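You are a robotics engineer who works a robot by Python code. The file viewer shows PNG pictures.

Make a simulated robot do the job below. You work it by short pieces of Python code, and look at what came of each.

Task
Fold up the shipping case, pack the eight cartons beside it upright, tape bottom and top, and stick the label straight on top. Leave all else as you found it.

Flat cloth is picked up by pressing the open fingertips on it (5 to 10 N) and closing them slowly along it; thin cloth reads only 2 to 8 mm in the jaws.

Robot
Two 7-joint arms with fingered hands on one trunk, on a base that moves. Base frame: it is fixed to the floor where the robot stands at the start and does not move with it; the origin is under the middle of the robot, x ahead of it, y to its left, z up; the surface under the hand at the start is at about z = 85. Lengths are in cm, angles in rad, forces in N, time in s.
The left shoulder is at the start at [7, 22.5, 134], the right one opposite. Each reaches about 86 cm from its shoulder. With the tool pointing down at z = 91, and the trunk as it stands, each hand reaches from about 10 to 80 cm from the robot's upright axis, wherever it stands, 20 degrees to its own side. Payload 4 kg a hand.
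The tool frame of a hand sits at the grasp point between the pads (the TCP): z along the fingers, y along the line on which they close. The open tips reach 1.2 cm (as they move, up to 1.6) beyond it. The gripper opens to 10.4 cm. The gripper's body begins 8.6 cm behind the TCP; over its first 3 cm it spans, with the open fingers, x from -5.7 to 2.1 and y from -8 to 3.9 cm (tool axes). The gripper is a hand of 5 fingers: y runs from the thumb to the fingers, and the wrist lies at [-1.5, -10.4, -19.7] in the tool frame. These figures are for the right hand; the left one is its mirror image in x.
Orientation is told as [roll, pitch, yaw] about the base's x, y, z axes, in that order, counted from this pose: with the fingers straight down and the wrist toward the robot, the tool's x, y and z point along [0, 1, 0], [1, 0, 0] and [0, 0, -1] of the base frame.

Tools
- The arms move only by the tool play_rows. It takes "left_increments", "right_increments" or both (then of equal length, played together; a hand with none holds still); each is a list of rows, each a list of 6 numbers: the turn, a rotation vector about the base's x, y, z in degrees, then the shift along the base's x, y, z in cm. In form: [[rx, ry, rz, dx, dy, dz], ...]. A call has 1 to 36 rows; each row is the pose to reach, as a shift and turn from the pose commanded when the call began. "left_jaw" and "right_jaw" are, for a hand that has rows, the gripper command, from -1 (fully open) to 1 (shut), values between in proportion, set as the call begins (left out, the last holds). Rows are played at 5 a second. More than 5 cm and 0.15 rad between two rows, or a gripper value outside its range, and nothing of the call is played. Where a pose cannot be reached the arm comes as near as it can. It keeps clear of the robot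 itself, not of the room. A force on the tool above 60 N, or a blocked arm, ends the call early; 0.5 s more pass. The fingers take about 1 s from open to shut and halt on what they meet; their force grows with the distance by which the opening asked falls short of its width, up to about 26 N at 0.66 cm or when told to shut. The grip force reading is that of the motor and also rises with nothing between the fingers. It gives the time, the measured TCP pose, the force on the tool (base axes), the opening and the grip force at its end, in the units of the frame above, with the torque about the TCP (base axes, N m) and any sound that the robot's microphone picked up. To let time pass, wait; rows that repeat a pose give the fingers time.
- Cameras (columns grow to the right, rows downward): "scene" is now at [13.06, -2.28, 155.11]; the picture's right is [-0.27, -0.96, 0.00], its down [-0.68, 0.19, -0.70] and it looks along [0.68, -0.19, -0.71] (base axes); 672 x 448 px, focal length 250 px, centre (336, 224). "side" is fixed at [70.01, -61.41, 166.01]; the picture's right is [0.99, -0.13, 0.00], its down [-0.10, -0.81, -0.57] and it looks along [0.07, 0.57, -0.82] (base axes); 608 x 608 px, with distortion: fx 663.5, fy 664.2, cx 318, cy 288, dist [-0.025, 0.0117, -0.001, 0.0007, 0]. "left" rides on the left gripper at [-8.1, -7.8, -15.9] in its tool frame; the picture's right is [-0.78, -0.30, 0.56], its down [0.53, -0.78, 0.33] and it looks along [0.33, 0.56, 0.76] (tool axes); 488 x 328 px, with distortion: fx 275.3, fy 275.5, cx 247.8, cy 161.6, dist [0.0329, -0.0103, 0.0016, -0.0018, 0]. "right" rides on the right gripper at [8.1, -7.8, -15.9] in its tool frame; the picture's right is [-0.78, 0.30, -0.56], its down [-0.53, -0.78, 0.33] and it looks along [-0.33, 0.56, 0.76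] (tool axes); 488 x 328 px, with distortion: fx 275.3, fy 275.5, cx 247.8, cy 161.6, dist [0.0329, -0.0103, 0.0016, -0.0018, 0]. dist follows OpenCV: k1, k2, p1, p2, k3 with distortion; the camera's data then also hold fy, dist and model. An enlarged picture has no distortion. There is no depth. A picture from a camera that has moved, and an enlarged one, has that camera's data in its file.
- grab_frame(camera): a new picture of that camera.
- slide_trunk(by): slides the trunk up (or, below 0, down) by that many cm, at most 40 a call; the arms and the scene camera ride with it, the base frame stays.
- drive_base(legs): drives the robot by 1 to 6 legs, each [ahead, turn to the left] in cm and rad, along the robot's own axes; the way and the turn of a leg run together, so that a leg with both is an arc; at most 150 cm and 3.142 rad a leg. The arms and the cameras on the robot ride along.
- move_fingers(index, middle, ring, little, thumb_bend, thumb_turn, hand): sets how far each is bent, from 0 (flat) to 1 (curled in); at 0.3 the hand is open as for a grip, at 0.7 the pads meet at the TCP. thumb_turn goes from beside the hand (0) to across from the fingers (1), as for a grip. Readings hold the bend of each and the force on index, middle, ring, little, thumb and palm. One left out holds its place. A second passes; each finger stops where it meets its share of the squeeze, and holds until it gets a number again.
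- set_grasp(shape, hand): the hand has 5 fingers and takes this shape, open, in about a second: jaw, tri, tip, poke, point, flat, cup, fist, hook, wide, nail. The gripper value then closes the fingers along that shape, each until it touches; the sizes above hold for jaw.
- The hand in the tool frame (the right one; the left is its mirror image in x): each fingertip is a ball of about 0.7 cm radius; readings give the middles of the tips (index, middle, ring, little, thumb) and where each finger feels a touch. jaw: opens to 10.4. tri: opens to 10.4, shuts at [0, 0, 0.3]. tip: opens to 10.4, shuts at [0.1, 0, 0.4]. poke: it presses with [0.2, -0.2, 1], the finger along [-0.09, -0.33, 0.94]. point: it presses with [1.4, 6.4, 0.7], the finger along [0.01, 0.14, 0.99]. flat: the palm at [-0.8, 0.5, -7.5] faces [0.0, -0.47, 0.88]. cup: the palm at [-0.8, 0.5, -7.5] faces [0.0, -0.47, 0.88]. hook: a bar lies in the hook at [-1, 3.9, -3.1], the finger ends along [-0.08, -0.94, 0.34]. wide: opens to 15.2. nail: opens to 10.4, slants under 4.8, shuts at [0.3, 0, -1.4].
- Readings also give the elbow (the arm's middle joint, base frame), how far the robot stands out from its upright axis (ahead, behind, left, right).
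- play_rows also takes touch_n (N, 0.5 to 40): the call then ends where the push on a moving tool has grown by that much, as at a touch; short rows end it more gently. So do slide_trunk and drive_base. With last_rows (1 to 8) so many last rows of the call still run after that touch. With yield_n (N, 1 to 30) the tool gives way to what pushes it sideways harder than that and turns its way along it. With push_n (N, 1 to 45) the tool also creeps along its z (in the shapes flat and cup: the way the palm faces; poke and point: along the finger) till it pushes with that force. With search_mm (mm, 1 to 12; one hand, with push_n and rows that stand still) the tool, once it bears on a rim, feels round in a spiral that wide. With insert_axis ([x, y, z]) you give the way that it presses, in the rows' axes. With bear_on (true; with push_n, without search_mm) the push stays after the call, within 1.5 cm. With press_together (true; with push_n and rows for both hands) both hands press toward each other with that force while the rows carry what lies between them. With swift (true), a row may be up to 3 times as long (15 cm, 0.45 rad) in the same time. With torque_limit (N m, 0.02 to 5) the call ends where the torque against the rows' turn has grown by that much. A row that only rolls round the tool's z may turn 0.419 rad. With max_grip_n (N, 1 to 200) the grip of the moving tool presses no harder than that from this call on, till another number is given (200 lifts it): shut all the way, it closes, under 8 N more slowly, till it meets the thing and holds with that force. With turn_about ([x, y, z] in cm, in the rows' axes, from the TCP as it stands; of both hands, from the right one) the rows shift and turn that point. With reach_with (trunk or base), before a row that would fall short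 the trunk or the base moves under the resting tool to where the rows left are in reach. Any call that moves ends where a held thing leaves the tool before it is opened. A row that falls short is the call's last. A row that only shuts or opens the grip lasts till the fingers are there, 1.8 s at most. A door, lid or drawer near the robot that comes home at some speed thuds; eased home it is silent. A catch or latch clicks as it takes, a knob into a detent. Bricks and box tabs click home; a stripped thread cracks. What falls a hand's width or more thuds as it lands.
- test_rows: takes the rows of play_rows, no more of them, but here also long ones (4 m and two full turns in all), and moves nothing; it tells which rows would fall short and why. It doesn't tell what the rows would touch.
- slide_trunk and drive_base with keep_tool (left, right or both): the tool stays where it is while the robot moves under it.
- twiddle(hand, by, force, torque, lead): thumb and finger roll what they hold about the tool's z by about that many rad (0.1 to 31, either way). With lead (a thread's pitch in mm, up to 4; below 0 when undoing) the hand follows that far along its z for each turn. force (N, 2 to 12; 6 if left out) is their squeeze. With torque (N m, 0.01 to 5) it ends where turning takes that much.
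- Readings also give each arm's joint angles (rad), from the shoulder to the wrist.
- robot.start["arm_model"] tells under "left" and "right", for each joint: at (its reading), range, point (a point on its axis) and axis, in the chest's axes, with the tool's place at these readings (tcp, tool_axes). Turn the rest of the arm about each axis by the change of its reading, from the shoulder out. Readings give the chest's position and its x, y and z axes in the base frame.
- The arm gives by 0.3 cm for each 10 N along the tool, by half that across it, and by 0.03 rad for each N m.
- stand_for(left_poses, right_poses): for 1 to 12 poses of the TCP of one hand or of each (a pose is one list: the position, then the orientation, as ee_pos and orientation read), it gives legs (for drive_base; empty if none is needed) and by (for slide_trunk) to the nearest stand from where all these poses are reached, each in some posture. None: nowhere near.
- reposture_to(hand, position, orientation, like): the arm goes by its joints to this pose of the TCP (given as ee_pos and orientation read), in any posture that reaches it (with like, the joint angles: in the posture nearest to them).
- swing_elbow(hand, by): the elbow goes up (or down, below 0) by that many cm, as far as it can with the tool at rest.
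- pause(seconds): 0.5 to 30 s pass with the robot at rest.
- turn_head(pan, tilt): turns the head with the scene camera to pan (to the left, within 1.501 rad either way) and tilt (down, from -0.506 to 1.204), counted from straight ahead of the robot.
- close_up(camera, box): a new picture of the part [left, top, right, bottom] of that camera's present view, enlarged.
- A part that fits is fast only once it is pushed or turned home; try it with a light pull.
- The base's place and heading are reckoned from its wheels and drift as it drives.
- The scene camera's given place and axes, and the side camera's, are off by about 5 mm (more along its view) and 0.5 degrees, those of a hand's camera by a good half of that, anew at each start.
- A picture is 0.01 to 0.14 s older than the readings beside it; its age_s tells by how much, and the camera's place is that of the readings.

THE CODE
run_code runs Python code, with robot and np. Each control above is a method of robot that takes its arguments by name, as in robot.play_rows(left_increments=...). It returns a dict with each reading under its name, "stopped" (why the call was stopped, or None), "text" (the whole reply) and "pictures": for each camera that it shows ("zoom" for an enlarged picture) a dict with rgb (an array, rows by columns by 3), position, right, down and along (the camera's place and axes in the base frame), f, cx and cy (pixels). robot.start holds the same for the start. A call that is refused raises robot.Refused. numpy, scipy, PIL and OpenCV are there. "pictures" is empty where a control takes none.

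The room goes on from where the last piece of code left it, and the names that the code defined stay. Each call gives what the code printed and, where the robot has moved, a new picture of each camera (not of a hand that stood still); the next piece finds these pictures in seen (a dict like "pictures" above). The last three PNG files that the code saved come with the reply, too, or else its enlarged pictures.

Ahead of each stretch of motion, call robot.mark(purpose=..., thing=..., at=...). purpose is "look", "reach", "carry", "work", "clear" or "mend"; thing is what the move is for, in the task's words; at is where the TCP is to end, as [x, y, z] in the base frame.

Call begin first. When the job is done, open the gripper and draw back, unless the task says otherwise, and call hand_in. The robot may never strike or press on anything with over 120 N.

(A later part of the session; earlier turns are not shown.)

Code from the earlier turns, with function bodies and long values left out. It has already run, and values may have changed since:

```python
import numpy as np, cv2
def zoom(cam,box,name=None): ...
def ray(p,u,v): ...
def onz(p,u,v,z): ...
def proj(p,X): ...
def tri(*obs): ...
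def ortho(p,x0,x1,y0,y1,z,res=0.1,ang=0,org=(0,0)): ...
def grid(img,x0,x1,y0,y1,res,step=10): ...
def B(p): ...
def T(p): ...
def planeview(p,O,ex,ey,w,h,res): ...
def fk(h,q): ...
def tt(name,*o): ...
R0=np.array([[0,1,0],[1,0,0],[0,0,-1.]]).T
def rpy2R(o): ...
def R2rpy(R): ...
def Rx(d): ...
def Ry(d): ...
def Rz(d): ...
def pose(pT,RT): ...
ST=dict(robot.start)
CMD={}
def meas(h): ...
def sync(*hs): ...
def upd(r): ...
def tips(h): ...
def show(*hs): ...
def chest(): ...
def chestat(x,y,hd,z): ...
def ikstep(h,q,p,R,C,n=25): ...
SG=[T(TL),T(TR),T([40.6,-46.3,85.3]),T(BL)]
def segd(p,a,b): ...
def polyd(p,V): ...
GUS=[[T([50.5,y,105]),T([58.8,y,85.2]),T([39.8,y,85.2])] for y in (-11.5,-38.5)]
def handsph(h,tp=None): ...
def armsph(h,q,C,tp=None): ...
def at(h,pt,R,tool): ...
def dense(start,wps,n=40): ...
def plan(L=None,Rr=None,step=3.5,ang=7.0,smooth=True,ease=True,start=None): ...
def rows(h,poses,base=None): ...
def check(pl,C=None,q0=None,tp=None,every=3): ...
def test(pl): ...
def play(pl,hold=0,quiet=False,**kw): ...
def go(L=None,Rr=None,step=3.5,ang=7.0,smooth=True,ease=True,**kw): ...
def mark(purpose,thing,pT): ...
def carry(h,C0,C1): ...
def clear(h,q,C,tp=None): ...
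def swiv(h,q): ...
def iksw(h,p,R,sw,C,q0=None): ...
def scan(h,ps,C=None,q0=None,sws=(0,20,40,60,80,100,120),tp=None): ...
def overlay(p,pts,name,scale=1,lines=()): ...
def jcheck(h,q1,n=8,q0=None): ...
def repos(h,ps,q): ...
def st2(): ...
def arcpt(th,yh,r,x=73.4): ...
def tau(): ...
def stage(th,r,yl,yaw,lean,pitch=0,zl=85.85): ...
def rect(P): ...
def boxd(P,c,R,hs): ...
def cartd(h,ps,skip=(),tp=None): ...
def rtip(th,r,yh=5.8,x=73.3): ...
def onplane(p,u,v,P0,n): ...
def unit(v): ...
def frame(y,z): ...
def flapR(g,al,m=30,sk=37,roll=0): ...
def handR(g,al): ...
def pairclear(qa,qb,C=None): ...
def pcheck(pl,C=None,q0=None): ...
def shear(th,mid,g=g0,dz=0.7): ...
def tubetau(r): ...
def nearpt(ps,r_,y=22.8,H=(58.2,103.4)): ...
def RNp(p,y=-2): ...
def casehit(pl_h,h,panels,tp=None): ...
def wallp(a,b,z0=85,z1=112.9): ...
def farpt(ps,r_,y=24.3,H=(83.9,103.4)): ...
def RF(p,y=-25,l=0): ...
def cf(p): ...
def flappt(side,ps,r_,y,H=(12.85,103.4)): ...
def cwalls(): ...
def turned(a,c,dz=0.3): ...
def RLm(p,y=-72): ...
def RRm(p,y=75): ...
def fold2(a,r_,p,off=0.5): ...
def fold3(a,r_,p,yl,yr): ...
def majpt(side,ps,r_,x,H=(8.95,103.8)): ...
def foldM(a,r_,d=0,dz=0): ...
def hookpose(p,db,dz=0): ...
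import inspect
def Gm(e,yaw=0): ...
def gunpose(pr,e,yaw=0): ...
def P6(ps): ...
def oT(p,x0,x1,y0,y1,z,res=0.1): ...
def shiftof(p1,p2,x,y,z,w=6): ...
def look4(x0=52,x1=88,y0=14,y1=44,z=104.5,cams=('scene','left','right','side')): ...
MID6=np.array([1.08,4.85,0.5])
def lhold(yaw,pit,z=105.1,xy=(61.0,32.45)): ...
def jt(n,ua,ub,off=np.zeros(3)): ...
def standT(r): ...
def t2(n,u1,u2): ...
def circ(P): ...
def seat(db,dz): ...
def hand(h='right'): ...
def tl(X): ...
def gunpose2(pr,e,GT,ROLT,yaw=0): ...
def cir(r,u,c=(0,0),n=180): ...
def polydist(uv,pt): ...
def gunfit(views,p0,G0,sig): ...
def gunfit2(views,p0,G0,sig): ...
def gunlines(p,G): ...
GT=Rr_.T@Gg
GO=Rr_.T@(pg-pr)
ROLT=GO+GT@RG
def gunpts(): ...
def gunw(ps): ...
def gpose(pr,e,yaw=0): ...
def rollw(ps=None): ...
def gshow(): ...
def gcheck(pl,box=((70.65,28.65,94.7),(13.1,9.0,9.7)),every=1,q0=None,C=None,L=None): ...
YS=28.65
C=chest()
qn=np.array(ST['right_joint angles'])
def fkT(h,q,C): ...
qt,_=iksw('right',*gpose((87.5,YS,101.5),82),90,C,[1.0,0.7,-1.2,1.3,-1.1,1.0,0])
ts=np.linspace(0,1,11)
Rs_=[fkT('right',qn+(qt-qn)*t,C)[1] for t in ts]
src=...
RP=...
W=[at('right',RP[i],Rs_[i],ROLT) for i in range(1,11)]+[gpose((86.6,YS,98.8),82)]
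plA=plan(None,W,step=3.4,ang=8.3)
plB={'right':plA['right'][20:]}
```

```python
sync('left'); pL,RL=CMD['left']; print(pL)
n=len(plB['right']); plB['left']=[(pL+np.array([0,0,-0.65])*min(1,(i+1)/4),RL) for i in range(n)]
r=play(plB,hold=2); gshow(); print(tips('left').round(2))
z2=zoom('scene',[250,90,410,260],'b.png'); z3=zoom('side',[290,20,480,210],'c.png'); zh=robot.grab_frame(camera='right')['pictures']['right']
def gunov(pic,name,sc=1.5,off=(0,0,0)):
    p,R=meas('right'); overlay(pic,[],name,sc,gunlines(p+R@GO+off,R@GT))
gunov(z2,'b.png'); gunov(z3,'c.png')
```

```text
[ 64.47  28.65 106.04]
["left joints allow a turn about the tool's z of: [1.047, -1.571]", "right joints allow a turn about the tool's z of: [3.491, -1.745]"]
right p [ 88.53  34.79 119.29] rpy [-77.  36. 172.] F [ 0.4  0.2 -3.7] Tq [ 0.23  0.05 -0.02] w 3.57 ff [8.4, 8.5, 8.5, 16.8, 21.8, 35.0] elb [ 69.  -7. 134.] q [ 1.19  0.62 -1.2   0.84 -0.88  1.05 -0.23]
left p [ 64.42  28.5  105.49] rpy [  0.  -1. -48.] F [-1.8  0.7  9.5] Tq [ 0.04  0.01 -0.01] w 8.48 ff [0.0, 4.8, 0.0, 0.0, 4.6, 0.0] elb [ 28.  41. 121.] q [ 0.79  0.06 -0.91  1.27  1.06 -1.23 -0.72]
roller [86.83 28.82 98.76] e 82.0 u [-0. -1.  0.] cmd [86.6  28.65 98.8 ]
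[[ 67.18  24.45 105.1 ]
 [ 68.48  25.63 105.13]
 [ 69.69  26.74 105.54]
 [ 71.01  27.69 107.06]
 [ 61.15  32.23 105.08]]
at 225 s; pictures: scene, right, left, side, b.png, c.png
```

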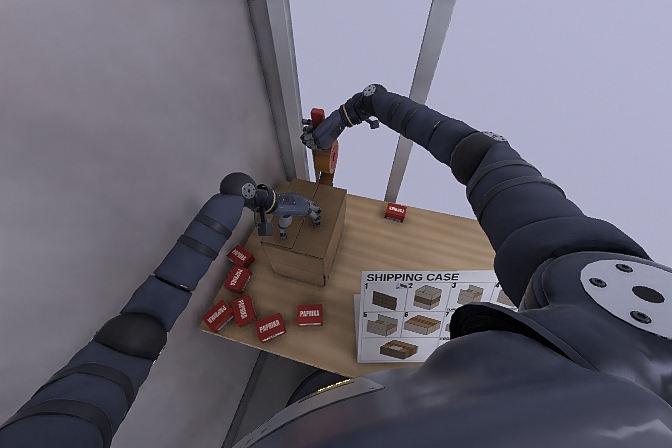

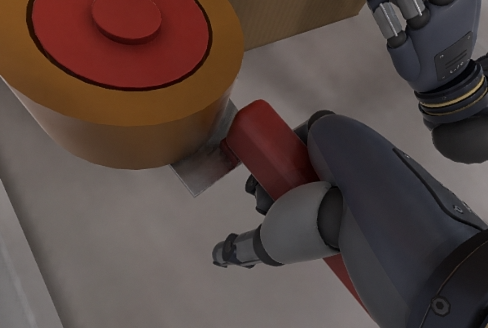

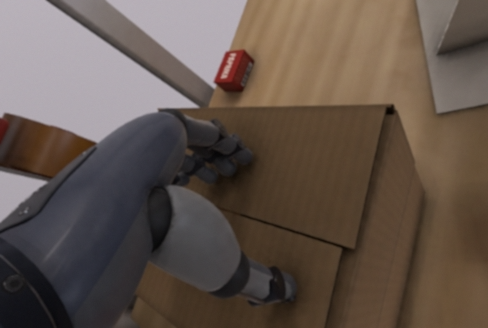

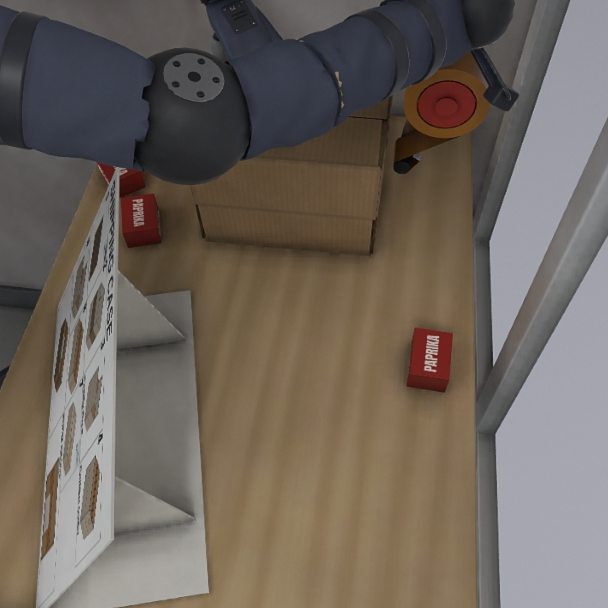

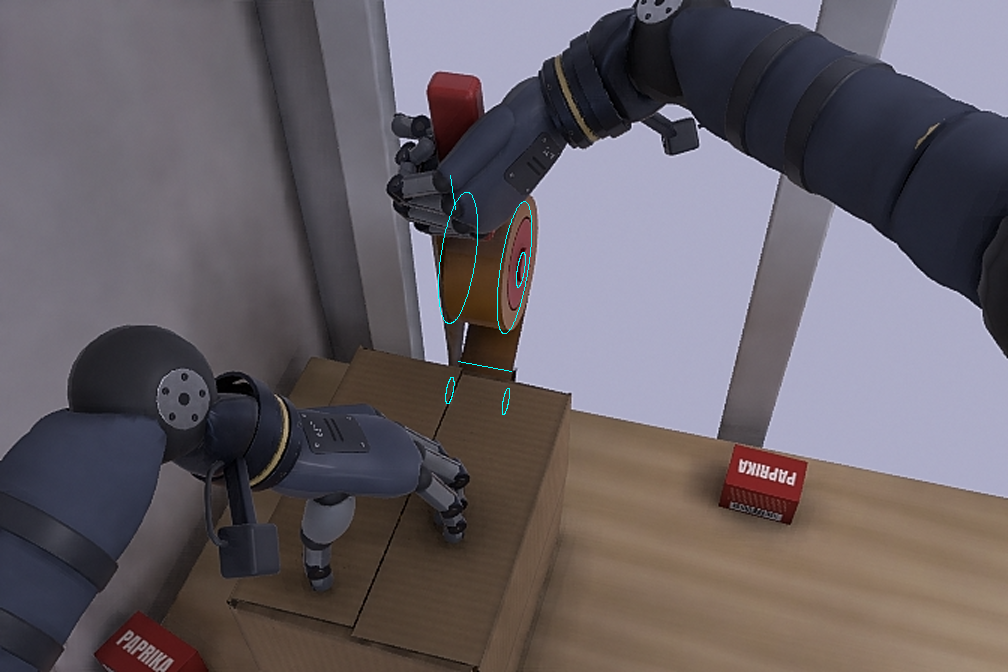

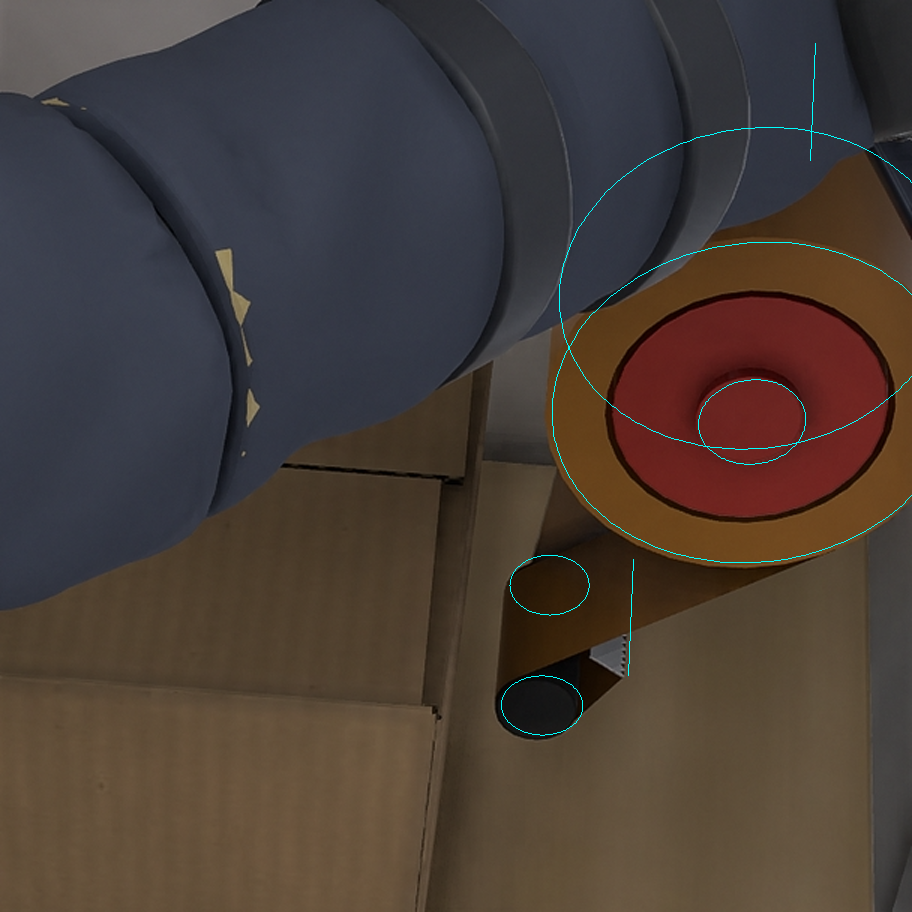

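```python
YS=29.05
mark('work','tape on the bottom seam',gpose((84.6,YS,98.8),82)[0])
r=go(None,[gpose((85.8,YS,98.8),82),gpose((83.9,YS,98.8),82)],step=0.3,ease=False,smooth=False,touch_n=3.0); gshow(); show('left'); hand()
z3=zoom('side',[330,70,470,210],'c.png')
```

```text
STOPPED: stopped in row 10 (right hand): the force on the tool changed by as much as was asked; the commanded pose now lies on the row's line, as far along as the tool got
["right joints allow a turn about the tool's z of: [3.491, -1.745]", "stopped in row 10 (right hand): the force on the tool changed by as much as was asked; the commanded pose now lies on the row's line, as far along as the tool got"]
right p [ 86.54  35.07 119.42] rpy [-77.  38. 172.] F [ 0.8 -0.1 -3.5] Tq [ 0.22 -0.27  0.12] w 3.67 ff [6.5, 8.3, 8.3, 16.5, 24.2, 36.5] elb [ 69.  -9. 134.] q [ 1.17  0.68 -1.22  0.99 -0.92  0.96 -0.17]
roller [85.46 29.02 98.87] e 80.4 u [ 0.   -1.    0.01] cmd [85.46 29.02 98.87]
left p [ 64.52  28.45 105.7 ] rpy [  0.  -1. -48.] F [-1.7  1.6  5.5] Tq [0.04 0.01 0.04] w 8.35 ff [0.1, 3.4, 0.1, 0.0, 3.1, 0.0] elb [ 28.  41. 121.] q [ 0.79  0.06 -0.91  1.28  1.06 -1.24 -0.71]
tips [[0.59, -0.39, -3.66], [-0.92, -0.87, -4.13], [-2.48, -1.13, -4.64], [-4.17, -0.33, -5.28], [-0.05, -3.11, 0.7]]
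bend [0.87, 0.91, 0.91, 0.89, 0.32, 1.0] ff [6.5, 8.3, 8.3, 16.5, 24.2, 36.5] grip 50.3
['right_touch: [[0.75, -0.44, -4.18], [-0.82, -0.81, -4.53], [-2.41, -1.21, -4.98], [-3.81, -0.9, -5.52], [0.53, -1.64, -7.7]]']
at 227 s; pictures: scene, right, left, side, c.png
```

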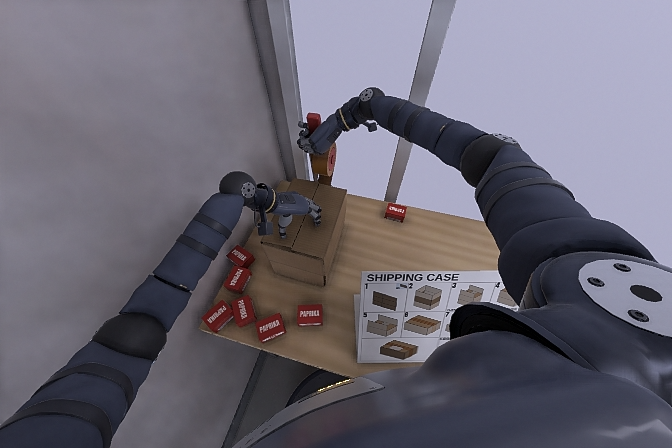

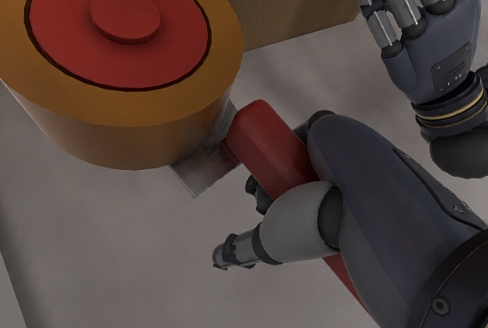

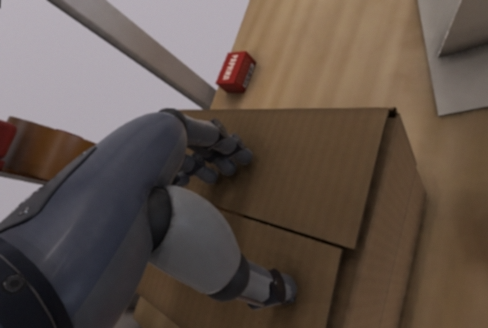

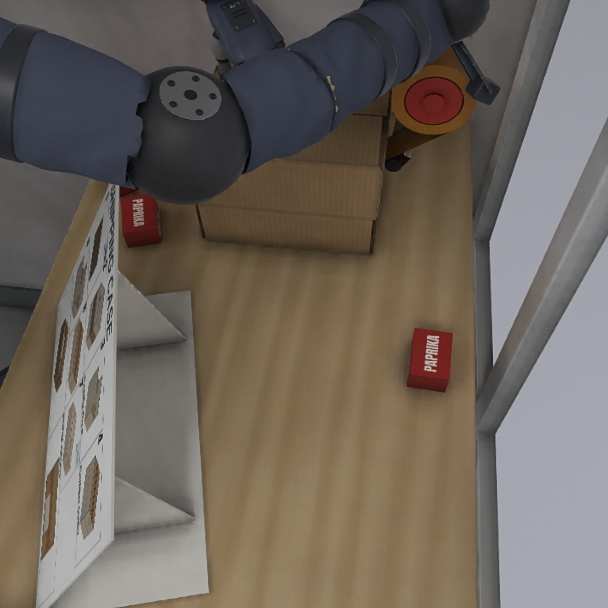

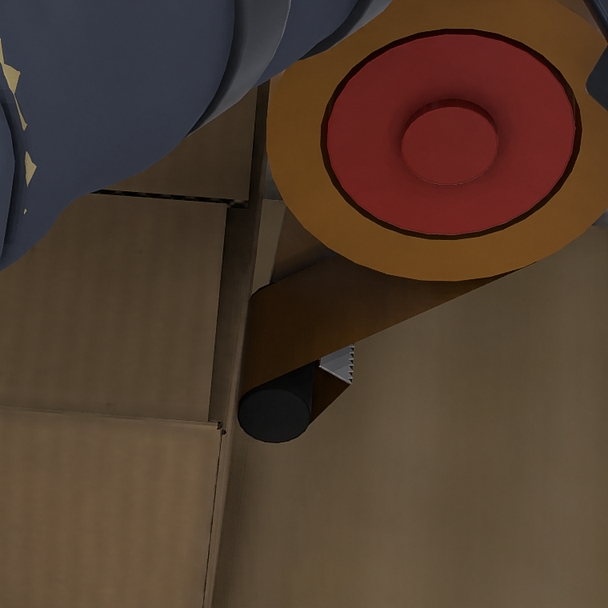

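```python
CMD['right']=gpose((84.84,YS,98.8),82)
sync('left'); pL,RL=CMD['left']; L1=(pL+[0,0,-0.45],RL)
W=[gpose((83.9,YS,98.6),84),gpose((83.8,YS,99.2),84.5),gpose((83.8,YS,102.8),84.5)]
pl=plan([L1,L1,L1],W,step=0.6,ang=2,ease=False)
r=play(pl,hold=3); gshow(); hand(); print([l for l in r['text'].split('\n') if 'mean' in l or 'sound' in l])
z3=zoom('side',[330,70,470,210],'c.png')
```

```text
["left joints allow a turn about the tool's z of: [1.047, -1.396]", "right joints allow a turn about the tool's z of: [3.316, -1.92]", 'heard: rip, rip']
left p [ 64.44  28.45 105.53] rpy [  0.  -1. -48.] F [-2.5  0.   9.2] Tq [0.02 0.01 0.04] w 8.47 ff [0.0, 4.5, 0.0, 0.0, 4.0, 0.1] elb [ 28.  41. 121.] q [ 0.79  0.06 -0.91  1.27  1.06 -1.23 -0.72]
right p [ 86.64  34.99 123.28] rpy [-77.  36. 172.] F [ 5.7  0.1 -5.3] Tq [ 0.23 -1.16  0.29] w 3.67 ff [4.3, 9.0, 8.9, 19.1, 37.6, 40.6] elb [ 70.  -9. 136.] q [ 1.23  0.7  -1.22  1.04 -0.92  1.   -0.08]
roller [ 84.95  28.98 102.76] e 82.0 u [ 0.   -1.    0.01] cmd [ 83.8   29.05 102.8 ]
tips [[0.53, -0.39, -3.7], [-0.92, -0.87, -4.13], [-2.48, -1.13, -4.64], [-4.17, -0.33, -5.28], [-0.36, -3.05, 0.6]]
bend [0.88, 0.91, 0.91, 0.89, 0.33, 1.0] ff [4.3, 9.0, 8.9, 19.1, 37.6, 40.6] grip 59.8
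['right_touch: [[0.65, -0.61, -4.17], [-0.76, -0.9, -4.56], [-2.41, -1.24, -5.03], [-3.8, -0.81, -5.49], [0.47, -1.79, -7.65]]']
['left_mean force: [-3.38, 1.2, 8.09]', 'right_mean force: [5.45, -1.67, -4.51]']
at 230 s; pictures: scene, right, side, c.png
```

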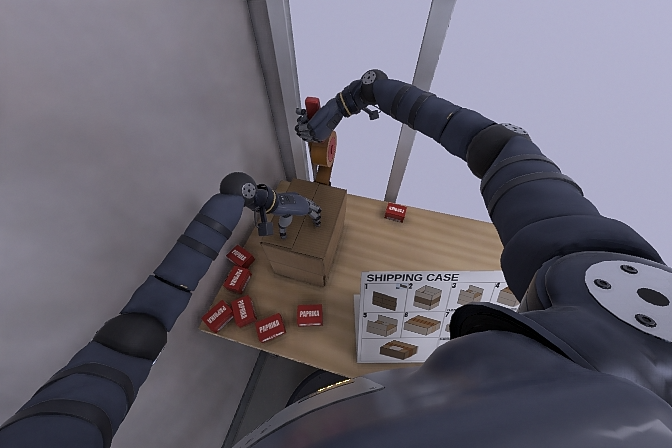

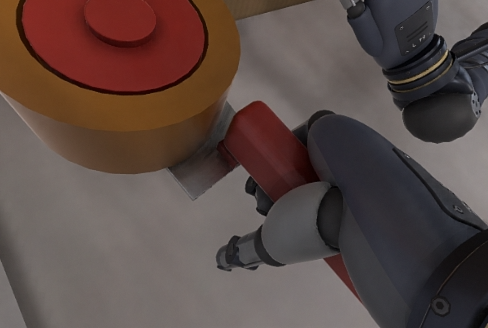

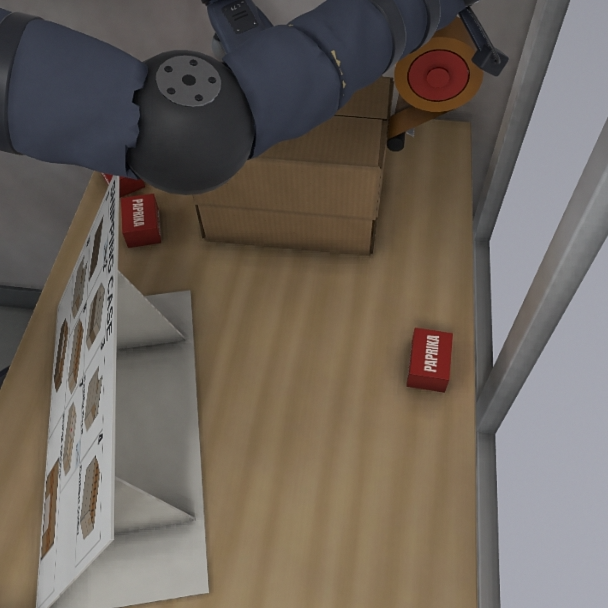

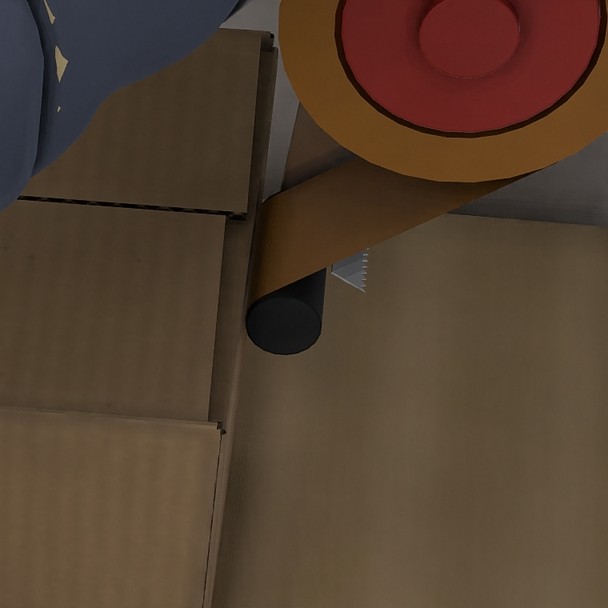

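```python
W=[gpose((x,YS,z),e) for x,z,e in ((83.95,104.0,83),(83.85,104.8,81),(83.4,105.35,79),(82.4,105.55,76),(80.3,105.55,70))]
pl=plan(None,W,step=0.7,ang=2.5,ease=False); gcheck(pl,every=3)
r=play(pl,hold=2); gshow(); show('left'); print([l for l in r['text'].split('\n') if 'mean' in l or 'sound' in l])
z3=zoom('side',[310,60,450,200],'c.png'); z2=zoom('scene',[270,150,370,240],'b.png')
```

```text
0 [ 83.9  29.1 103.5] err0.0 case -1.0/-0.2 gun-L 11.5 arms (13.6, 25, 24) xmax 95 sign 20.3(6)  Lwall  7.4(7)  [ 1.2  0.7 -1.2  1.  -0.9  1.  -0.1]
3 [ 83.8  29.  104.9] err0.0 case -0.4/1.0 gun-L 11.0 arms (13.5, 25, 24) xmax 94 sign 20.9(6)  Lwall  7.4(7)  [ 1.3  0.8 -1.2  1.2 -0.9  0.9  0. ]
6 [ 83.   29.1 105.5] err0.0 case -0.1/1.6 gun-L 10.1 arms (12.5, 25, 24) xmax 92 sign 21.2(6)  Lwall  7.4(7)  [ 1.3  0.8 -1.3  1.3 -1.   0.9  0.1]
9 [ 82.   29.1 105.6] err0.0 case -0.0/1.6 gun-L 9.1 arms (11.1, 25, 24) xmax 90 sign 21.4(6)  Lwall  7.4(7)  [ 1.3  0.8 -1.3  1.4 -1.1  0.8  0.1]
12 [ 81.   29.  105.6] err0.0 case -0.0/1.6 gun-L 7.9 arms (9.8, 25, 24) xmax 89 sign 21.7(6)  Lwall  7.4(7)  [ 1.3  0.9 -1.3  1.5 -1.2  0.7  0.2]
14 [ 80.3  29.1 105.6] err0.0 case -0.0/1.6 gun-L 6.9 arms (9.0, 25, 24) xmax 88 sign 21.9(6)  Lwall  7.4(7)  [ 1.3  0.9 -1.4  1.6 -1.2  0.7  0.3]
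["right joints allow a turn about the tool's z of: [3.316, -1.571]", 'heard: rip, rip']
right p [ 77.43  35.   126.15] rpy [-79.  49. 170.] F [ 0.   0.6 -0.1] Tq [ 0.02  0.14 -0.04] w 3.78 ff [6.5, 8.1, 8.2, 16.5, 20.1, 34.3] elb [ 70. -15. 138.] q [ 1.29  0.88 -1.36  1.61 -1.26  0.67  0.29]
roller [ 80.18  28.96 105.76] e 69.6 u [-0.   -1.    0.01] cmd [ 80.3   29.05 105.55]
left p [ 64.49  28.46 105.49] rpy [  0.  -1. -48.] F [ 0.6 -0.4  5.9] Tq [0.04 0.03 0.  ] w 8.33 ff [0.0, 2.5, 0.1, 0.0, 3.7, 0.0] elb [ 28.  41. 121.] q [ 0.79  0.06 -0.91  1.26  1.06 -1.23 -0.72]
['left_mean force: [0.92, -0.86, 6.32]', 'right_mean force: [-0.1, 0.16, -0.72]']
at 233 s; pictures: scene, right, side, c.png, b.png
```

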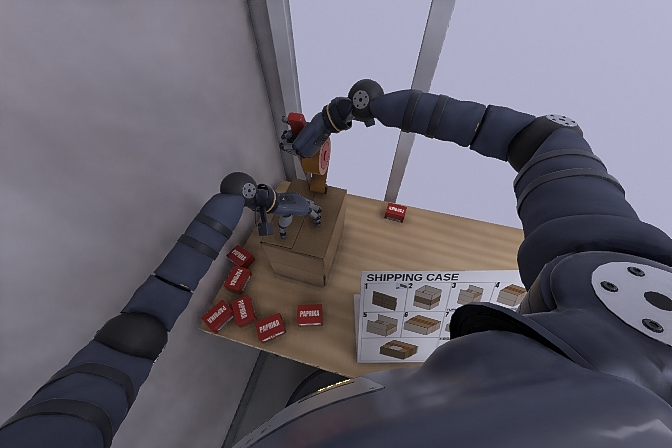

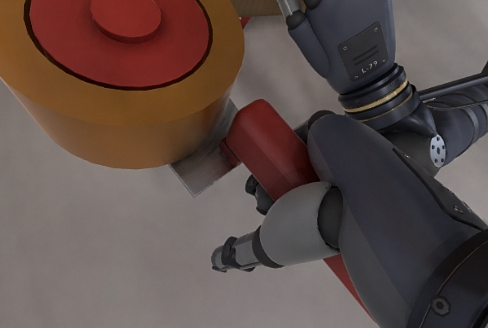

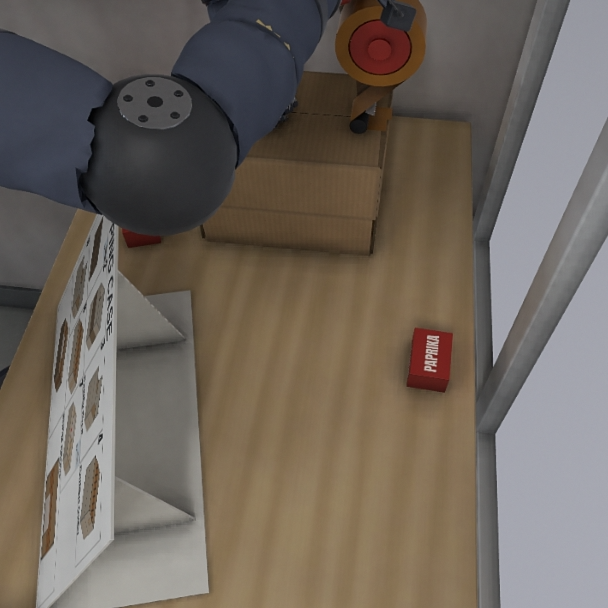

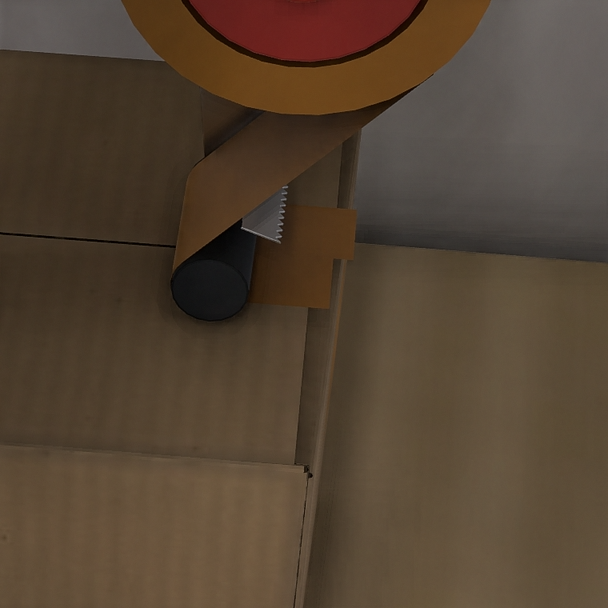

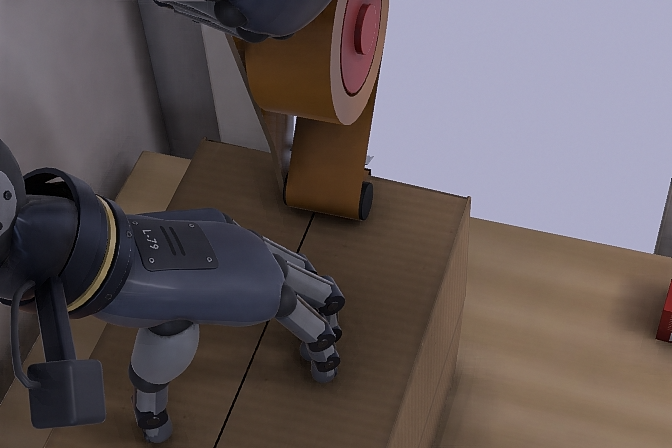

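```python
pL,RL=CMD['left']; print(pL)
ZT=105.42
Lh=at('left',(68.0,35.0,105.0),Rz(-44)@Ry(1)@Rx(0)@R0,MID6); print(Lh[0],(np.array(ST['left_fingertips'])@Lh[1].T+Lh[0]).round(1))
g76=gpose((76.5,YS,ZT),68)
pl1=plan([(pL,RL)],[g76],step=1.3,ang=3)
st={'left':(pL,RL),'right':g76}
pl2=plan([(pL+[-0.3,1.2,1.2],RL),(Lh[0]+[0,-1.2,1.3],Lh[1]),Lh],[g76],step=2.2,ang=5,start=st)
plC={h:pl1[h]+pl2[h] for h in pl1}; qC=gcheck(plC,every=3)
st={'left':Lh,'right':g76}
W=[gpose((x,YS,z),e) for x,z,e in ((70,ZT-0.1,58),(62,ZT-0.3,42),(58.5,ZT-0.4,34),(57.0,104.3,30),(57.0,102,30),(57.0,96.5,30),(57.0,96.5,56))]
plD=plan([Lh],W,step=1.5,ang=4,start=st); gcheck(plD,q0=qC,every=2);
```

```text
[ 64.52  28.45 105.25]
[ 63.77  37.59 105.58] [[ 66.8  33.8 105.1]
 [ 68.1  34.9 105.1]
 [ 69.2  36.2 105.5]
 [ 70.4  37.2 107. ]
 [ 60.3  41.  105.5]]
0 [ 79.8  29.  105.5] err0.0 case -0.0/1.6 gun-L 6.5 arms (8.9, 20, 25) xmax 87 sign 21.8(6)  Lwall  7.5(7)  [ 1.3  0.9 -1.4  1.6 -1.3  0.7  0.3]
3 [ 77.   29.1 105.4] err0.0 case -0.1/1.5 gun-L 3.5 arms (6.5, 20, 25) xmax 84 sign 22.3(6)  Lwall  7.5(7)  [ 1.3  0.9 -1.4  1.8 -1.4  0.6  0.5]
6 [ 76.5  29.1 105.4] err0.0 case -0.2/1.4 gun-L 3.0 arms (7.1, 20, 25) xmax 83 sign 22.4(6)  Lwall  6.2(7)  [ 1.3  0.9 -1.4  1.8 -1.4  0.6  0.5]
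9 [ 76.5  29.1 105.4] err0.0 case -0.2/1.4 gun-L 6.3 arms (10.0, 24, 24) xmax 83 sign 22.4(6)  Lwall  4.3(7)  [ 1.3  0.9 -1.4  1.8 -1.4  0.6  0.5]
10 [ 76.5  29.1 105.4] err0.0 case -0.2/1.4 gun-L 6.8 arms (11.2, 24, 24) xmax 83 sign 22.4(6)  Lwall  4.3(7)  [ 1.3  0.9 -1.4  1.8 -1.4  0.6  0.5]
0 [ 76.   29.1 105.4] err0.0 case -0.1/1.4 gun-L 6.5 arms (10.9, 24, 24) xmax 83 sign 22.5(6)  Lwall  4.3(7)  [ 1.3  0.9 -1.5  1.8 -1.5  0.6  0.5]
2 [ 74.1  29.1 105.4] err0.0 case -0.1/1.4 gun-L 5.0 arms (9.9, 18, 25) xmax 80 sign 22.8(6)  Lwall  4.3(7)  [ 1.3  0.9 -1.5  1.9 -1.7  0.5  0.8]
4 [ 72.2  29.  105.4] err0.0 case -0.2/1.3 gun-L 3.5 arms (7.7, 18, 25) xmax 78 sign 21.9(24)  Lwall  4.3(7)  [ 1.3  0.9 -1.5  2.  -2.   0.6  1. ]
6 [ 70.3  29.  105.3] err0.0 case -0.2/1.3 gun-L 2.5 arms (5.9, 18, 25) xmax 75 sign 20.7(24)  Lwall  4.3(7)  [ 1.3  0.9 -1.5  2.1 -2.2  0.6  1.2]
8 [ 68.5  29.1 105.3] err0.0 case -0.2/1.2 gun-L 1.6 arms (4.8, 18, 25) xmax 75 sign 19.2(18)  Lwall  4.3(7)  [ 1.2  0.8 -1.5  2.2 -2.4  0.7  1.3]
10 [ 66.8  29.1 105.3] err0.0 case -0.3/1.2 gun-L 1.3 arms (3.9, 18, 30) xmax 75 sign 17.4(18)  Lwall  4.3(7)  [ 1.2  0.8 -1.5  2.2 -2.6  0.8  1.4]
12 [ 65.   29.1 105.2] err0.0 case -0.4/1.1 gun-L 1.6 arms (2.7, 18, 31) xmax 74 sign 15.9(18)  Lwall  4.3(7)  [ 1.1  0.7 -1.5  2.3 -2.7  1.   1.4]
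14 [ 63.3  29.1 105.2] err0.3 case -0.4/1.0 gun-L 2.5 arms (0.8, 18, 31) xmax 73 sign 14.6(18)  Lwall  4.3(7)  [ 1.1  0.6 -1.5  2.3 -2.8  1.1  1.4]
16 [ 61.5  29.1 105.1] err2.9 case -0.5/0.9 gun-L 2.6 arms (1.2, 18, 31) xmax 72 sign 12.6(7)  Lwall  4.3(7)  [ 1.   0.5 -1.5  2.4 -2.8  1.2  1.4]
18 [ 59.7  29.1 105.1] err4.9 case -0.5/0.9 gun-L 3.0 arms (4.1, 18, 31) xmax 73 sign 12.8(18)  Lwall  4.3(7)  [ 1.3  0.4 -1.9  2.4 -2.8  1.3  1.8]
20 [ 58.   29.1 104.9] err2.8 case -0.6/0.6 gun-L 3.0 arms (4.3, 18, 31) xmax 64 sign 13.6(18)  Lwall  4.3(7)  [ 1.8 -0.1 -2.4  2.3 -2.8  1.4  2.5]
22 [ 57.   29.  103.8] err1.5 case -0.6/1.2 gun-L 3.5 arms (5.6, 12, 31) xmax 58 sign 13.4(18)  Lwall  4.3(7)  [ 1.9 -0.4 -2.5  2.3 -2.8  1.4  2.7]
24 [ 57.   29.  100.5] err3.5 case -0.6/0.2 gun-L 5.2 arms (5.7, 18, 31) xmax 58 sign 10.6(18)  Lwall  4.3(7)  [ 1.8 -0.4 -2.5  2.2 -2.8  1.5  2.7]
26 [57. 29. 97.] err3.5 case -0.6/0.2 gun-L 7.9 arms (8.2, 18, 31) xmax 58 sign 10.0(18)  Lwall  4.3(7)  [ 1.7 -0.4 -2.5  2.1 -2.8  1.5  2.7]
28 [56.2 29.1 95.4] err4.1 case 0.2/0.8 gun-L 9.0 arms (8.4, 18, 31) xmax 58 sign 9.7(18)  Lwall  4.3(7)  [ 1.7 -0.4 -2.5  2.1 -2.8  1.4  2.8]
30 [55.7 29.  94.3] err4.9 case 0.7/0.7 gun-L 8.8 arms (7.9, 18, 31) xmax 58 sign 9.2(18)  Lwall  4.3(7)  [ 1.8 -0.4 -2.5  2.2 -2.8  1.3  3. ]
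32 [56.2 29.  94.7] err8.6 case 0.2/-0.6 gun-L 7.1 arms (9.0, 18, 31) xmax 66 sign 5.5(18)  Lwall  4.3(7)  [ 1.8 -0.1 -2.5  2.3 -2.8  1.2  2.9]
34 [57.  29.1 96.5] err3.0 case -0.6/-1.0 gun-L 5.1 arms (3.1, 18, 31) xmax 73 sign 6.9(18)  Lwall  4.3(7)  [ 1.   0.6 -1.7  2.2 -2.8  0.9  1.7]
at 233 s; pictures: none, as the robot has not moved
```

```python
C=chest()
def bendv(x,z,e,sw):
    ps=gpose((x,YS,z),e); best=None
    for q0 in ([1.2,0.8,-1.4,1.9,-1.5,0.7,0.6],[1.2,0.5,-1.8,2.2,0.2,-1.0,-1.2]):
        q,er=iksw('right',*ps,sw,C,q0)
        if best is None or er<best[1]-1e-3: best=(q,er)
    q,er=best; a=q[4] if q[5]>0 else q[4]-np.pi
    P,r_=armsph('right',q,C); ds=(np.min([polyd(P,SG)]+[polyd(P,g) for g in GUS],0)-r_).min()
    return '%5.2f/%4.2f s%2.0f%s'%((a+5)%(2*np.pi)-5,abs(q[5]),ds,'!' if er>0.02 else ' ')
for x,z in ((77,105.4),(70,105.4),(63,105.4),(57,104),(56.5,96.5)):
    print('x',x,z)
    for e in (75,60,45,30): print('  e',e,' | '.join(bendv(x,z,e,sw) for sw in (50,70,90,110,130)))
print(swiv('right',ST['right_joint angles']))
```

```text
x 77 105.4
  e 75 -1.63/1.10 s10  | -1.38/0.84 s17  | -1.05/0.60 s24  | -0.47/0.42 s28  |  0.38/0.40 s28 
  e 60 -1.99/1.05 s 7  | -1.88/0.78 s15  | -1.78/0.50 s23  | -1.74/0.21 s24  | -4.44/0.08 s24 
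  e 45 -2.40/1.02 s 4  | -2.41/0.81 s13  | -2.53/0.62 s19  | -2.82/0.48 s19  | -3.29/0.45 s19 
  e 30 -2.85/0.98 s 2  | -2.93/0.90 s10  | -3.03/0.85 s13  | -3.16/0.84 s13  | -3.29/0.87 s13 
x 70 105.4
  e 75 -1.78/1.07 s 8  | -1.61/0.78 s16  | -1.38/0.50 s24  | -0.85/0.23 s24  |  0.73/0.21 s24 
  e 60 -2.17/1.08 s 6  | -2.14/0.82 s15  | -2.19/0.56 s21  | -2.49/0.33 s21  | -3.40/0.25 s21 
  e 45 -2.61/1.11 s 4  | -2.64/0.95 s13  | -2.75/0.80 s17  | -2.94/0.71 s17  | -3.19/0.68 s17 
  e 30 -3.07/1.12 s 2  | -3.09/1.10 s11  | -3.13/1.09 s13  | -3.16/1.09 s13  | -3.19/1.11 s13 
x 63 105.4
  e 75 -1.96/1.06 s 7  | -1.88/0.77 s15  | -1.84/0.48 s20  | -1.97/0.18 s20  | -4.24/0.15 s20 
  e 60 -2.38/1.13 s 5  | -2.39/0.91 s14  | -2.49/0.70 s18  | -2.76/0.54 s18  | -3.21/0.48 s18 
  e 45 -2.82/1.23 s 3  | -2.83/1.12 s13  | -2.88/1.03 s15  | -2.98/0.96 s15  | -3.10/0.93 s15 
  e 30 -3.24/1.31 s 2  | -3.20/1.33 s10  | -3.16/1.35 s13  | -3.11/1.34 s13  | -3.06/1.32 s13 
x 57 104
  e 75 -2.16/1.05 s 5  | -2.15/0.78 s14  | -2.26/0.52 s16  | -2.70/0.32 s16  | -3.58/0.32 s16 
  e 60 -2.59/1.18 s 4  | -2.62/1.01 s14  | -2.72/0.86 s15  | -2.91/0.75 s15  | -3.16/0.71 s15 
  e 45 -3.01/1.32 s 3  | -2.99/1.27 s12  | -2.99/1.22 s14  | -3.01/1.18 s14  | -3.04/1.14 s14 
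  e 30 -3.37/1.45 s 2  | -3.27/1.51 s10  | -3.16/1.53 s14  | -3.05/1.52 s14  | -2.94/1.47 s14 
x 56.5 96.5
  e 75 -2.25/0.89 s 2  | -2.30/0.64 s11  | -2.54/0.43 s11  | -3.15/0.33 s11  | -3.75/0.44 s11 
  e 60 -2.75/0.97 s 2  | -2.84/0.86 s 8  | -3.00/0.79 s 8  | -3.19/0.77 s 8  | -3.37/0.82 s 8 
  e 45 -3.19/1.12 s 1  | -3.21/1.14 s 8  | -3.22/1.16 s 8  | -3.22/1.18 s 8  | -3.21/1.21 s 8 
  e 30 -3.53/1.28 s 0  | -3.44/1.38 s 6  | -3.32/1.46 s10  | -3.19/1.49 s10  | -3.06/1.49 s10 
83.399446419742
at 233 s; pictures: none, as the robot has not moved
```

```python
Lh=at('left',(68.0,35.0,105.0),Rz(-54)@Ry(1)@R0,MID6)
def runq(q,ps):
    out=[]
    for p,R in ps:
        q,e1,e2=ikstep('right',q,p,R,C); out.append(np.r_[q,max(e1,e2*20)])
    return np.array(out)
for sw in (105,112,119,126,133):
    q0,er=iksw('right',*g76,sw,C); el=armsph('right',q0,C)[0][7]
    print('sw',sw,'er%.2f'%er,q0.round(2),el.round(1))
    for prof in (((73,58),(69,48),(63,38)),((72,64),(68,56),(63,42))):
        W=[gpose((x,YS,ZT),e) for x,e in prof]+[gpose((x,YS,z),e) for x,z,e in ((58.5,ZT-0.4,34),(57.0,104.3,32),(57.0,102,32),(57.0,96.5,32),(57.0,96.5,56))]
        Q=runq(q0,plan(None,W,step=1.5,ang=4,start={'right':g76})['right']); print('    min|q6| %.2f'%np.abs(Q[:,5]).min(),'err %.1f'%Q[:,7].max(),'q5',Q[::4,4].round(1),'end',Q[-1,:7].round(1),'maxstep %.2f'%np.abs(np.diff(Q[:,:7],axis=0)).max())
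```

```text
sw 105 er0.00 [ 1.71  0.88 -1.97  1.77 -1.06  0.32  0.3 ] [ 70.2 -14.  146.1]
    min|q6| 0.07 err 1.7 q5 [-1.1 -0.6 -0.2 -0.1  0.1  0.2  0.1 -0.  -0.2] end [ 1.8  0.1 -2.5  2.2 -0.2 -0.9 -0.3] maxstep 0.41
    min|q6| 0.09 err 1.6 q5 [-1.1 -0.9 -0.3 -0.1  0.   0.2  0.1 -0.  -0.2] end [ 1.8  0.1 -2.5  2.2 -0.2 -0.9 -0.3] maxstep 0.35
sw 112 er0.00 [ 1.83  0.83 -2.14  1.77 -0.78  0.24  0.09] [ 70.1 -13.1 148.7]
    min|q6| 0.03 err 1.4 q5 [-0.8 -0.6 -0.2 -0.1  0.1  0.2  0.1 -0.  -0.2] end [ 1.8  0.1 -2.5  2.2 -0.2 -0.9 -0.3] maxstep 0.21
    min|q6| 0.04 err 1.2 q5 [-0.8 -0.8 -0.3 -0.1  0.   0.2  0.1 -0.  -0.2] end [ 1.8  0.1 -2.5  2.2 -0.2 -0.9 -0.3] maxstep 0.17
sw 119 er0.00 [ 1.94  0.78 -2.3   1.77 -0.33  0.19 -0.3 ] [ 69.7 -11.8 151.3]
    min|q6| 0.02 err 0.1 q5 [-0.3 -0.3 -0.2 -0.1  0.1  0.2  0.1 -0.  -0.2] end [ 1.8  0.1 -2.5  2.2 -0.2 -0.9 -0.3] maxstep 0.12
    min|q6| 0.03 err 0.2 q5 [-0.3 -0.3 -0.3 -0.1  0.   0.2  0.1 -0.  -0.2] end [ 1.8  0.1 -2.5  2.2 -0.2 -0.9 -0.3] maxstep 0.12
sw 126 er0.00 [ 2.03  0.71 -2.44  1.77  0.26  0.19 -0.82] [ 69.1 -10.3 153.7]
    min|q6| 0.02 err 0.0 q5 [ 0.3  0.2  0.1  0.1  0.1  0.1  0.  -0.1 -0.1] end [ 1.6  0.3 -2.3  2.2 -0.1 -0.9 -0.6] maxstep 0.12
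    min|q6| 0.03 err 0.0 q5 [ 0.3  0.2  0.2  0.1  0.1  0.1  0.  -0.1 -0.1] end [ 1.7  0.3 -2.3  2.2 -0.1 -0.9 -0.6] maxstep 0.12
sw 133 er0.00 [ 2.09  0.65 -2.55  1.77  0.67  0.22 -1.18] [ 68.4  -8.9 155.5]
    min|q6| 0.02 err 0.0 q5 [ 0.7  0.6  0.4  0.2  0.1  0.1 -0.1 -0.1 -0. ] end [ 1.5  0.5 -2.1  2.2 -0.  -0.9 -0.9] maxstep 0.11
    min|q6| 0.03 err 0.0 q5 [ 0.7  0.6  0.4  0.2  0.1  0.1 -0.1 -0.1 -0.1] end [ 1.5  0.5 -2.1  2.2 -0.  -0.9 -0.9] maxstep 0.11
at 233 s; pictures: none, as the robot has not moved
```

```python
r=upd(robot.swing_elbow(hand='right',by=12.0)); print(r['stopped'],[l for l in r['text'].split('\n') if not l.startswith(('left_','right_'))][:2]); show(); gshow(); print(swiv('right',ST['right_joint angles']))
W=[gpose((x,YS,ZT),e) for x,e in ((76.5,68),(72,62),(68,52),(63,39))]+[gpose((x,YS,z),e) for x,z,e in ((58.5,ZT-0.4,34),(57.0,104.3,32),(57.0,102,32),(57.0,96.5,32),(57.0,96.5,56))]
plT=plan(None,W,step=2,ang=5); print(len(plT['right'])); test(plT); print(runq(np.array(ST['right_joint angles']),plT['right'])[::3].round(1))
```

```text
None ['time: 235.0', 'trunk travel left (down, up): [-93.2, 0.8]']
left p [ 64.48  28.46 105.49] rpy [  0.  -1. -48.] F [ 0.2 -0.6  5.6] Tq [ 0.01 -0.06  0.  ] w 8.35 ff [0.0, 3.9, 0.1, 0.1, 2.0, 0.0] elb [ 28.  41. 121.] q [ 0.79  0.06 -0.91  1.27  1.06 -1.23 -0.72]
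right p [ 77.21  34.92 126.13] rpy [-79.  49. 170.] F [-0.1 -0.3 -0.1] Tq [ 0.04  0.09 -0.02] w 3.78 ff [6.2, 8.1, 8.0, 16.1, 19.4, 33.4] elb [ 70. -12. 150.] q [ 1.88  0.79 -2.22  1.61 -0.32  0.35 -0.32]
roller [ 80.    28.89 105.74] e 69.5 u [ 0.   -1.    0.01] cmd [ 80.3   29.05 105.55]
116.34105863291207
28
TEST: right hand would fall short: row 6, 7, 8, 9, 10, 11, 12, 13, 14, 15, 16, 17, 18, 19, 20, 21, 22, 23, 24, 25, 26, 27, 28 (row 6: the arm would meet the other arm; short by 0.8 cm and 0.017 rad; another posture of the arm reaches the last pose; with reach_with the robot looks for a place from which the rows are in reach)
[[ 1.9  0.8 -2.2  1.6 -0.3  0.3 -0.3  0. ]
 [ 2.   0.7 -2.4  1.9 -0.4  0.1 -0.3  0. ]
 [ 2.1  0.6 -2.5  2.1 -0.3 -0.2 -0.2  0. ]
 [ 2.1  0.4 -2.5  2.2 -0.2 -0.6 -0.4  0.1]
 [ 2.1  0.2 -2.5  2.3 -0.1 -0.9 -0.4  0. ]
 [ 2.  -0.1 -2.5  2.3  0.1 -1.2 -0.5  0. ]
 [ 1.9 -0.3 -2.4  2.3  0.2 -1.4 -0.5  0. ]
 [ 1.6 -0.3 -2.5  2.1  0.1 -1.4 -0.5  0.2]
 [ 1.7 -0.1 -2.5  2.2 -0.1 -1.3 -0.4  0. ]
 [ 1.8  0.1 -2.5  2.2 -0.2 -0.9 -0.3  0. ]]
at 235 s; pictures: scene, side
```

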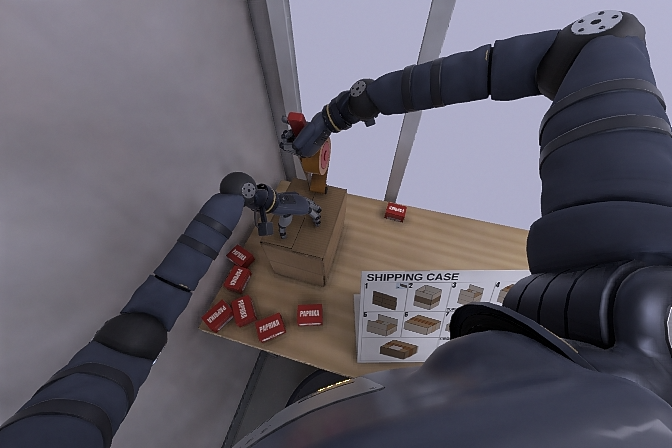

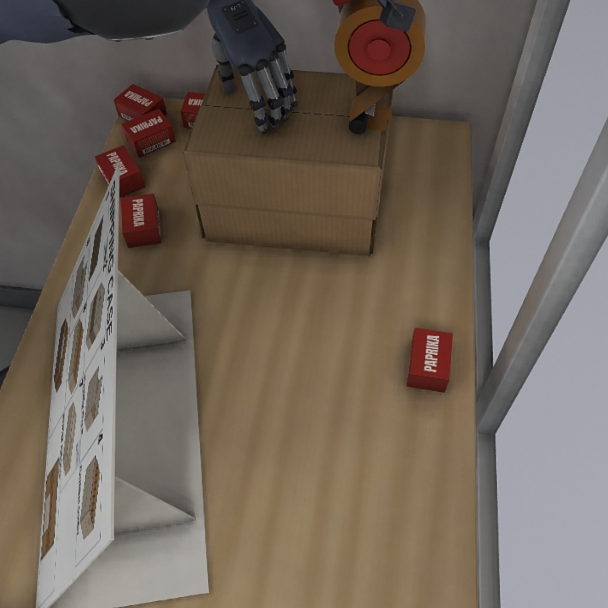

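```python
pL,RL=CMD['left']
def fullplan(Lh,prof,step=2.5):
    g76=gpose((76.8,YS,ZT),69)
    pl1=plan([(pL,RL)],[g76],step=step,ang=5)
    st={'left':(pL,RL),'right':g76}
    pl2=plan([(pL+[-0.3,1.2,1.3],RL),(Lh[0]+[0,-1.2,1.3],Lh[1]),Lh],[g76],step=step+0.5,ang=6,start=st)
    W=[gpose((x,YS,z),e) for x,z,e in prof]
    pl3=plan([Lh],W,step=step,ang=6,start={'left':Lh,'right':g76})
    return {h:pl1[h]+pl2[h]+pl3[h] for h in pl1}
prof=[(72,ZT,60),(68,ZT,49),(63,ZT,37),(58.5,ZT-0.4,32),(57.0,104.3,32),(57.0,102,32),(57.0,96.5,32),(57.0,96.5,56)]
for yaw,y in ((-54,35.0),(-60,35.6)):
    Lh=at('left',(68.0,y,105.0),Rz(yaw)@Ry(1)@R0,MID6); plT=fullplan(Lh,prof); print(len(plT['right'])); test(plT)
gcheck(plT,every=2);
```

```text
29
TEST: every row is in reach
29
TEST: every row is in reach
0 [ 78.6  29.1 105.5] err0.0 case -0.1/1.5 gun-L 5.2 arms (7.9, 20, 25) xmax 86 sign 27.3(24)  Lwall  7.4(7)  [ 1.9  0.8 -2.2  1.7 -0.3  0.3 -0.3]
2 [ 76.8  29.1 105.4] err0.0 case -0.2/1.5 gun-L 3.5 arms (6.7, 20, 25) xmax 84 sign 26.1(24)  Lwall  6.6(7)  [ 1.9  0.8 -2.3  1.7 -0.3  0.2 -0.3]
4 [ 76.8  29.1 105.4] err0.0 case -0.2/1.5 gun-L 4.6 arms (9.0, 24, 24) xmax 84 sign 26.1(24)  Lwall  5.0(7)  [ 1.9  0.8 -2.3  1.7 -0.3  0.2 -0.3]
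6 [ 76.8  29.1 105.4] err0.0 case -0.2/1.5 gun-L 6.6 arms (12.1, 24, 24) xmax 84 sign 26.1(24)  Lwall  1.5(17)  [ 1.9  0.8 -2.3  1.7 -0.3  0.2 -0.3]
8 [ 74.6  29.1 105.4] err0.0 case -0.1/1.4 gun-L 5.2 arms (11.1, 24, 24) xmax 81 sign 23.9(24)  Lwall  1.5(17)  [ 2.   0.7 -2.4  1.9 -0.4  0.  -0.3]
10 [ 71.8  29.  105.4] err0.0 case -0.1/1.4 gun-L 4.0 arms (9.5, 20, 31) xmax 77 sign 21.4(24)  Lwall  1.5(17)  [ 2.1  0.6 -2.5  2.1 -0.3 -0.2 -0.2]
12 [ 69.4  29.  105.4] err0.2 case -0.1/1.3 gun-L 2.9 arms (8.2, 20, 31) xmax 73 sign 19.2(18)  Lwall  1.5(17)  [ 2.1  0.5 -2.5  2.2 -0.2 -0.5 -0.4]
14 [ 66.8  29.  105.4] err0.0 case -0.2/1.2 gun-L 2.2 arms (5.3, 18, 31) xmax 70 sign 16.2(18)  Lwall  1.5(17)  [ 2.1  0.3 -2.5  2.3 -0.1 -0.8 -0.4]
16 [ 64.2  29.  105.4] err0.0 case -0.2/1.1 gun-L 2.6 arms (4.0, 18, 31) xmax 68 sign 14.2(18)  Lwall  1.5(17)  [ 2.   0.1 -2.5  2.3 -0.  -1.  -0.5]
18 [ 60.9  29.  105.3] err0.0 case -0.3/1.0 gun-L 4.7 arms (5.9, 18, 31) xmax 64 sign 13.6(18)  Lwall  1.5(17)  [ 2.  -0.1 -2.4  2.3  0.1 -1.3 -0.5]
20 [ 57.   29.  104.4] err0.0 case -0.4/1.2 gun-L 7.8 arms (5.7, 10, 31) xmax 61 sign 14.1(18)  Lwall  1.5(17)  [ 1.9 -0.3 -2.4  2.3  0.2 -1.4 -0.5]
22 [57.  29.  99.1] err0.0 case -0.6/0.1 gun-L 9.4 arms (8.3, 10, 31) xmax 60 sign 10.6(18)  Lwall  1.5(17)  [ 1.7 -0.3 -2.5  2.2  0.1 -1.4 -0.5]
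24 [56.2 29.1 95.6] err0.0 case 0.1/0.7 gun-L 9.8 arms (10.2, 11, 31) xmax 62 sign 8.8(18)  Lwall  1.5(17)  [ 1.6 -0.2 -2.5  2.1  0.  -1.4 -0.5]
26 [55.9 29.  94.4] err0.0 case 0.5/-0.4 gun-L 7.9 arms (8.0, 18, 31) xmax 66 sign 6.9(18)  Lwall  1.5(17)  [ 1.7 -0.1 -2.5  2.2 -0.1 -1.2 -0.4]
28 [57.  29.  96.5] err0.0 case -0.6/-1.0 gun-L 5.8 arms (4.3, 18, 31) xmax 70 sign 8.1(18)  Lwall  1.5(17)  [ 1.8  0.1 -2.5  2.2 -0.2 -0.9 -0.3]
at 235 s; pictures: scene, side
```

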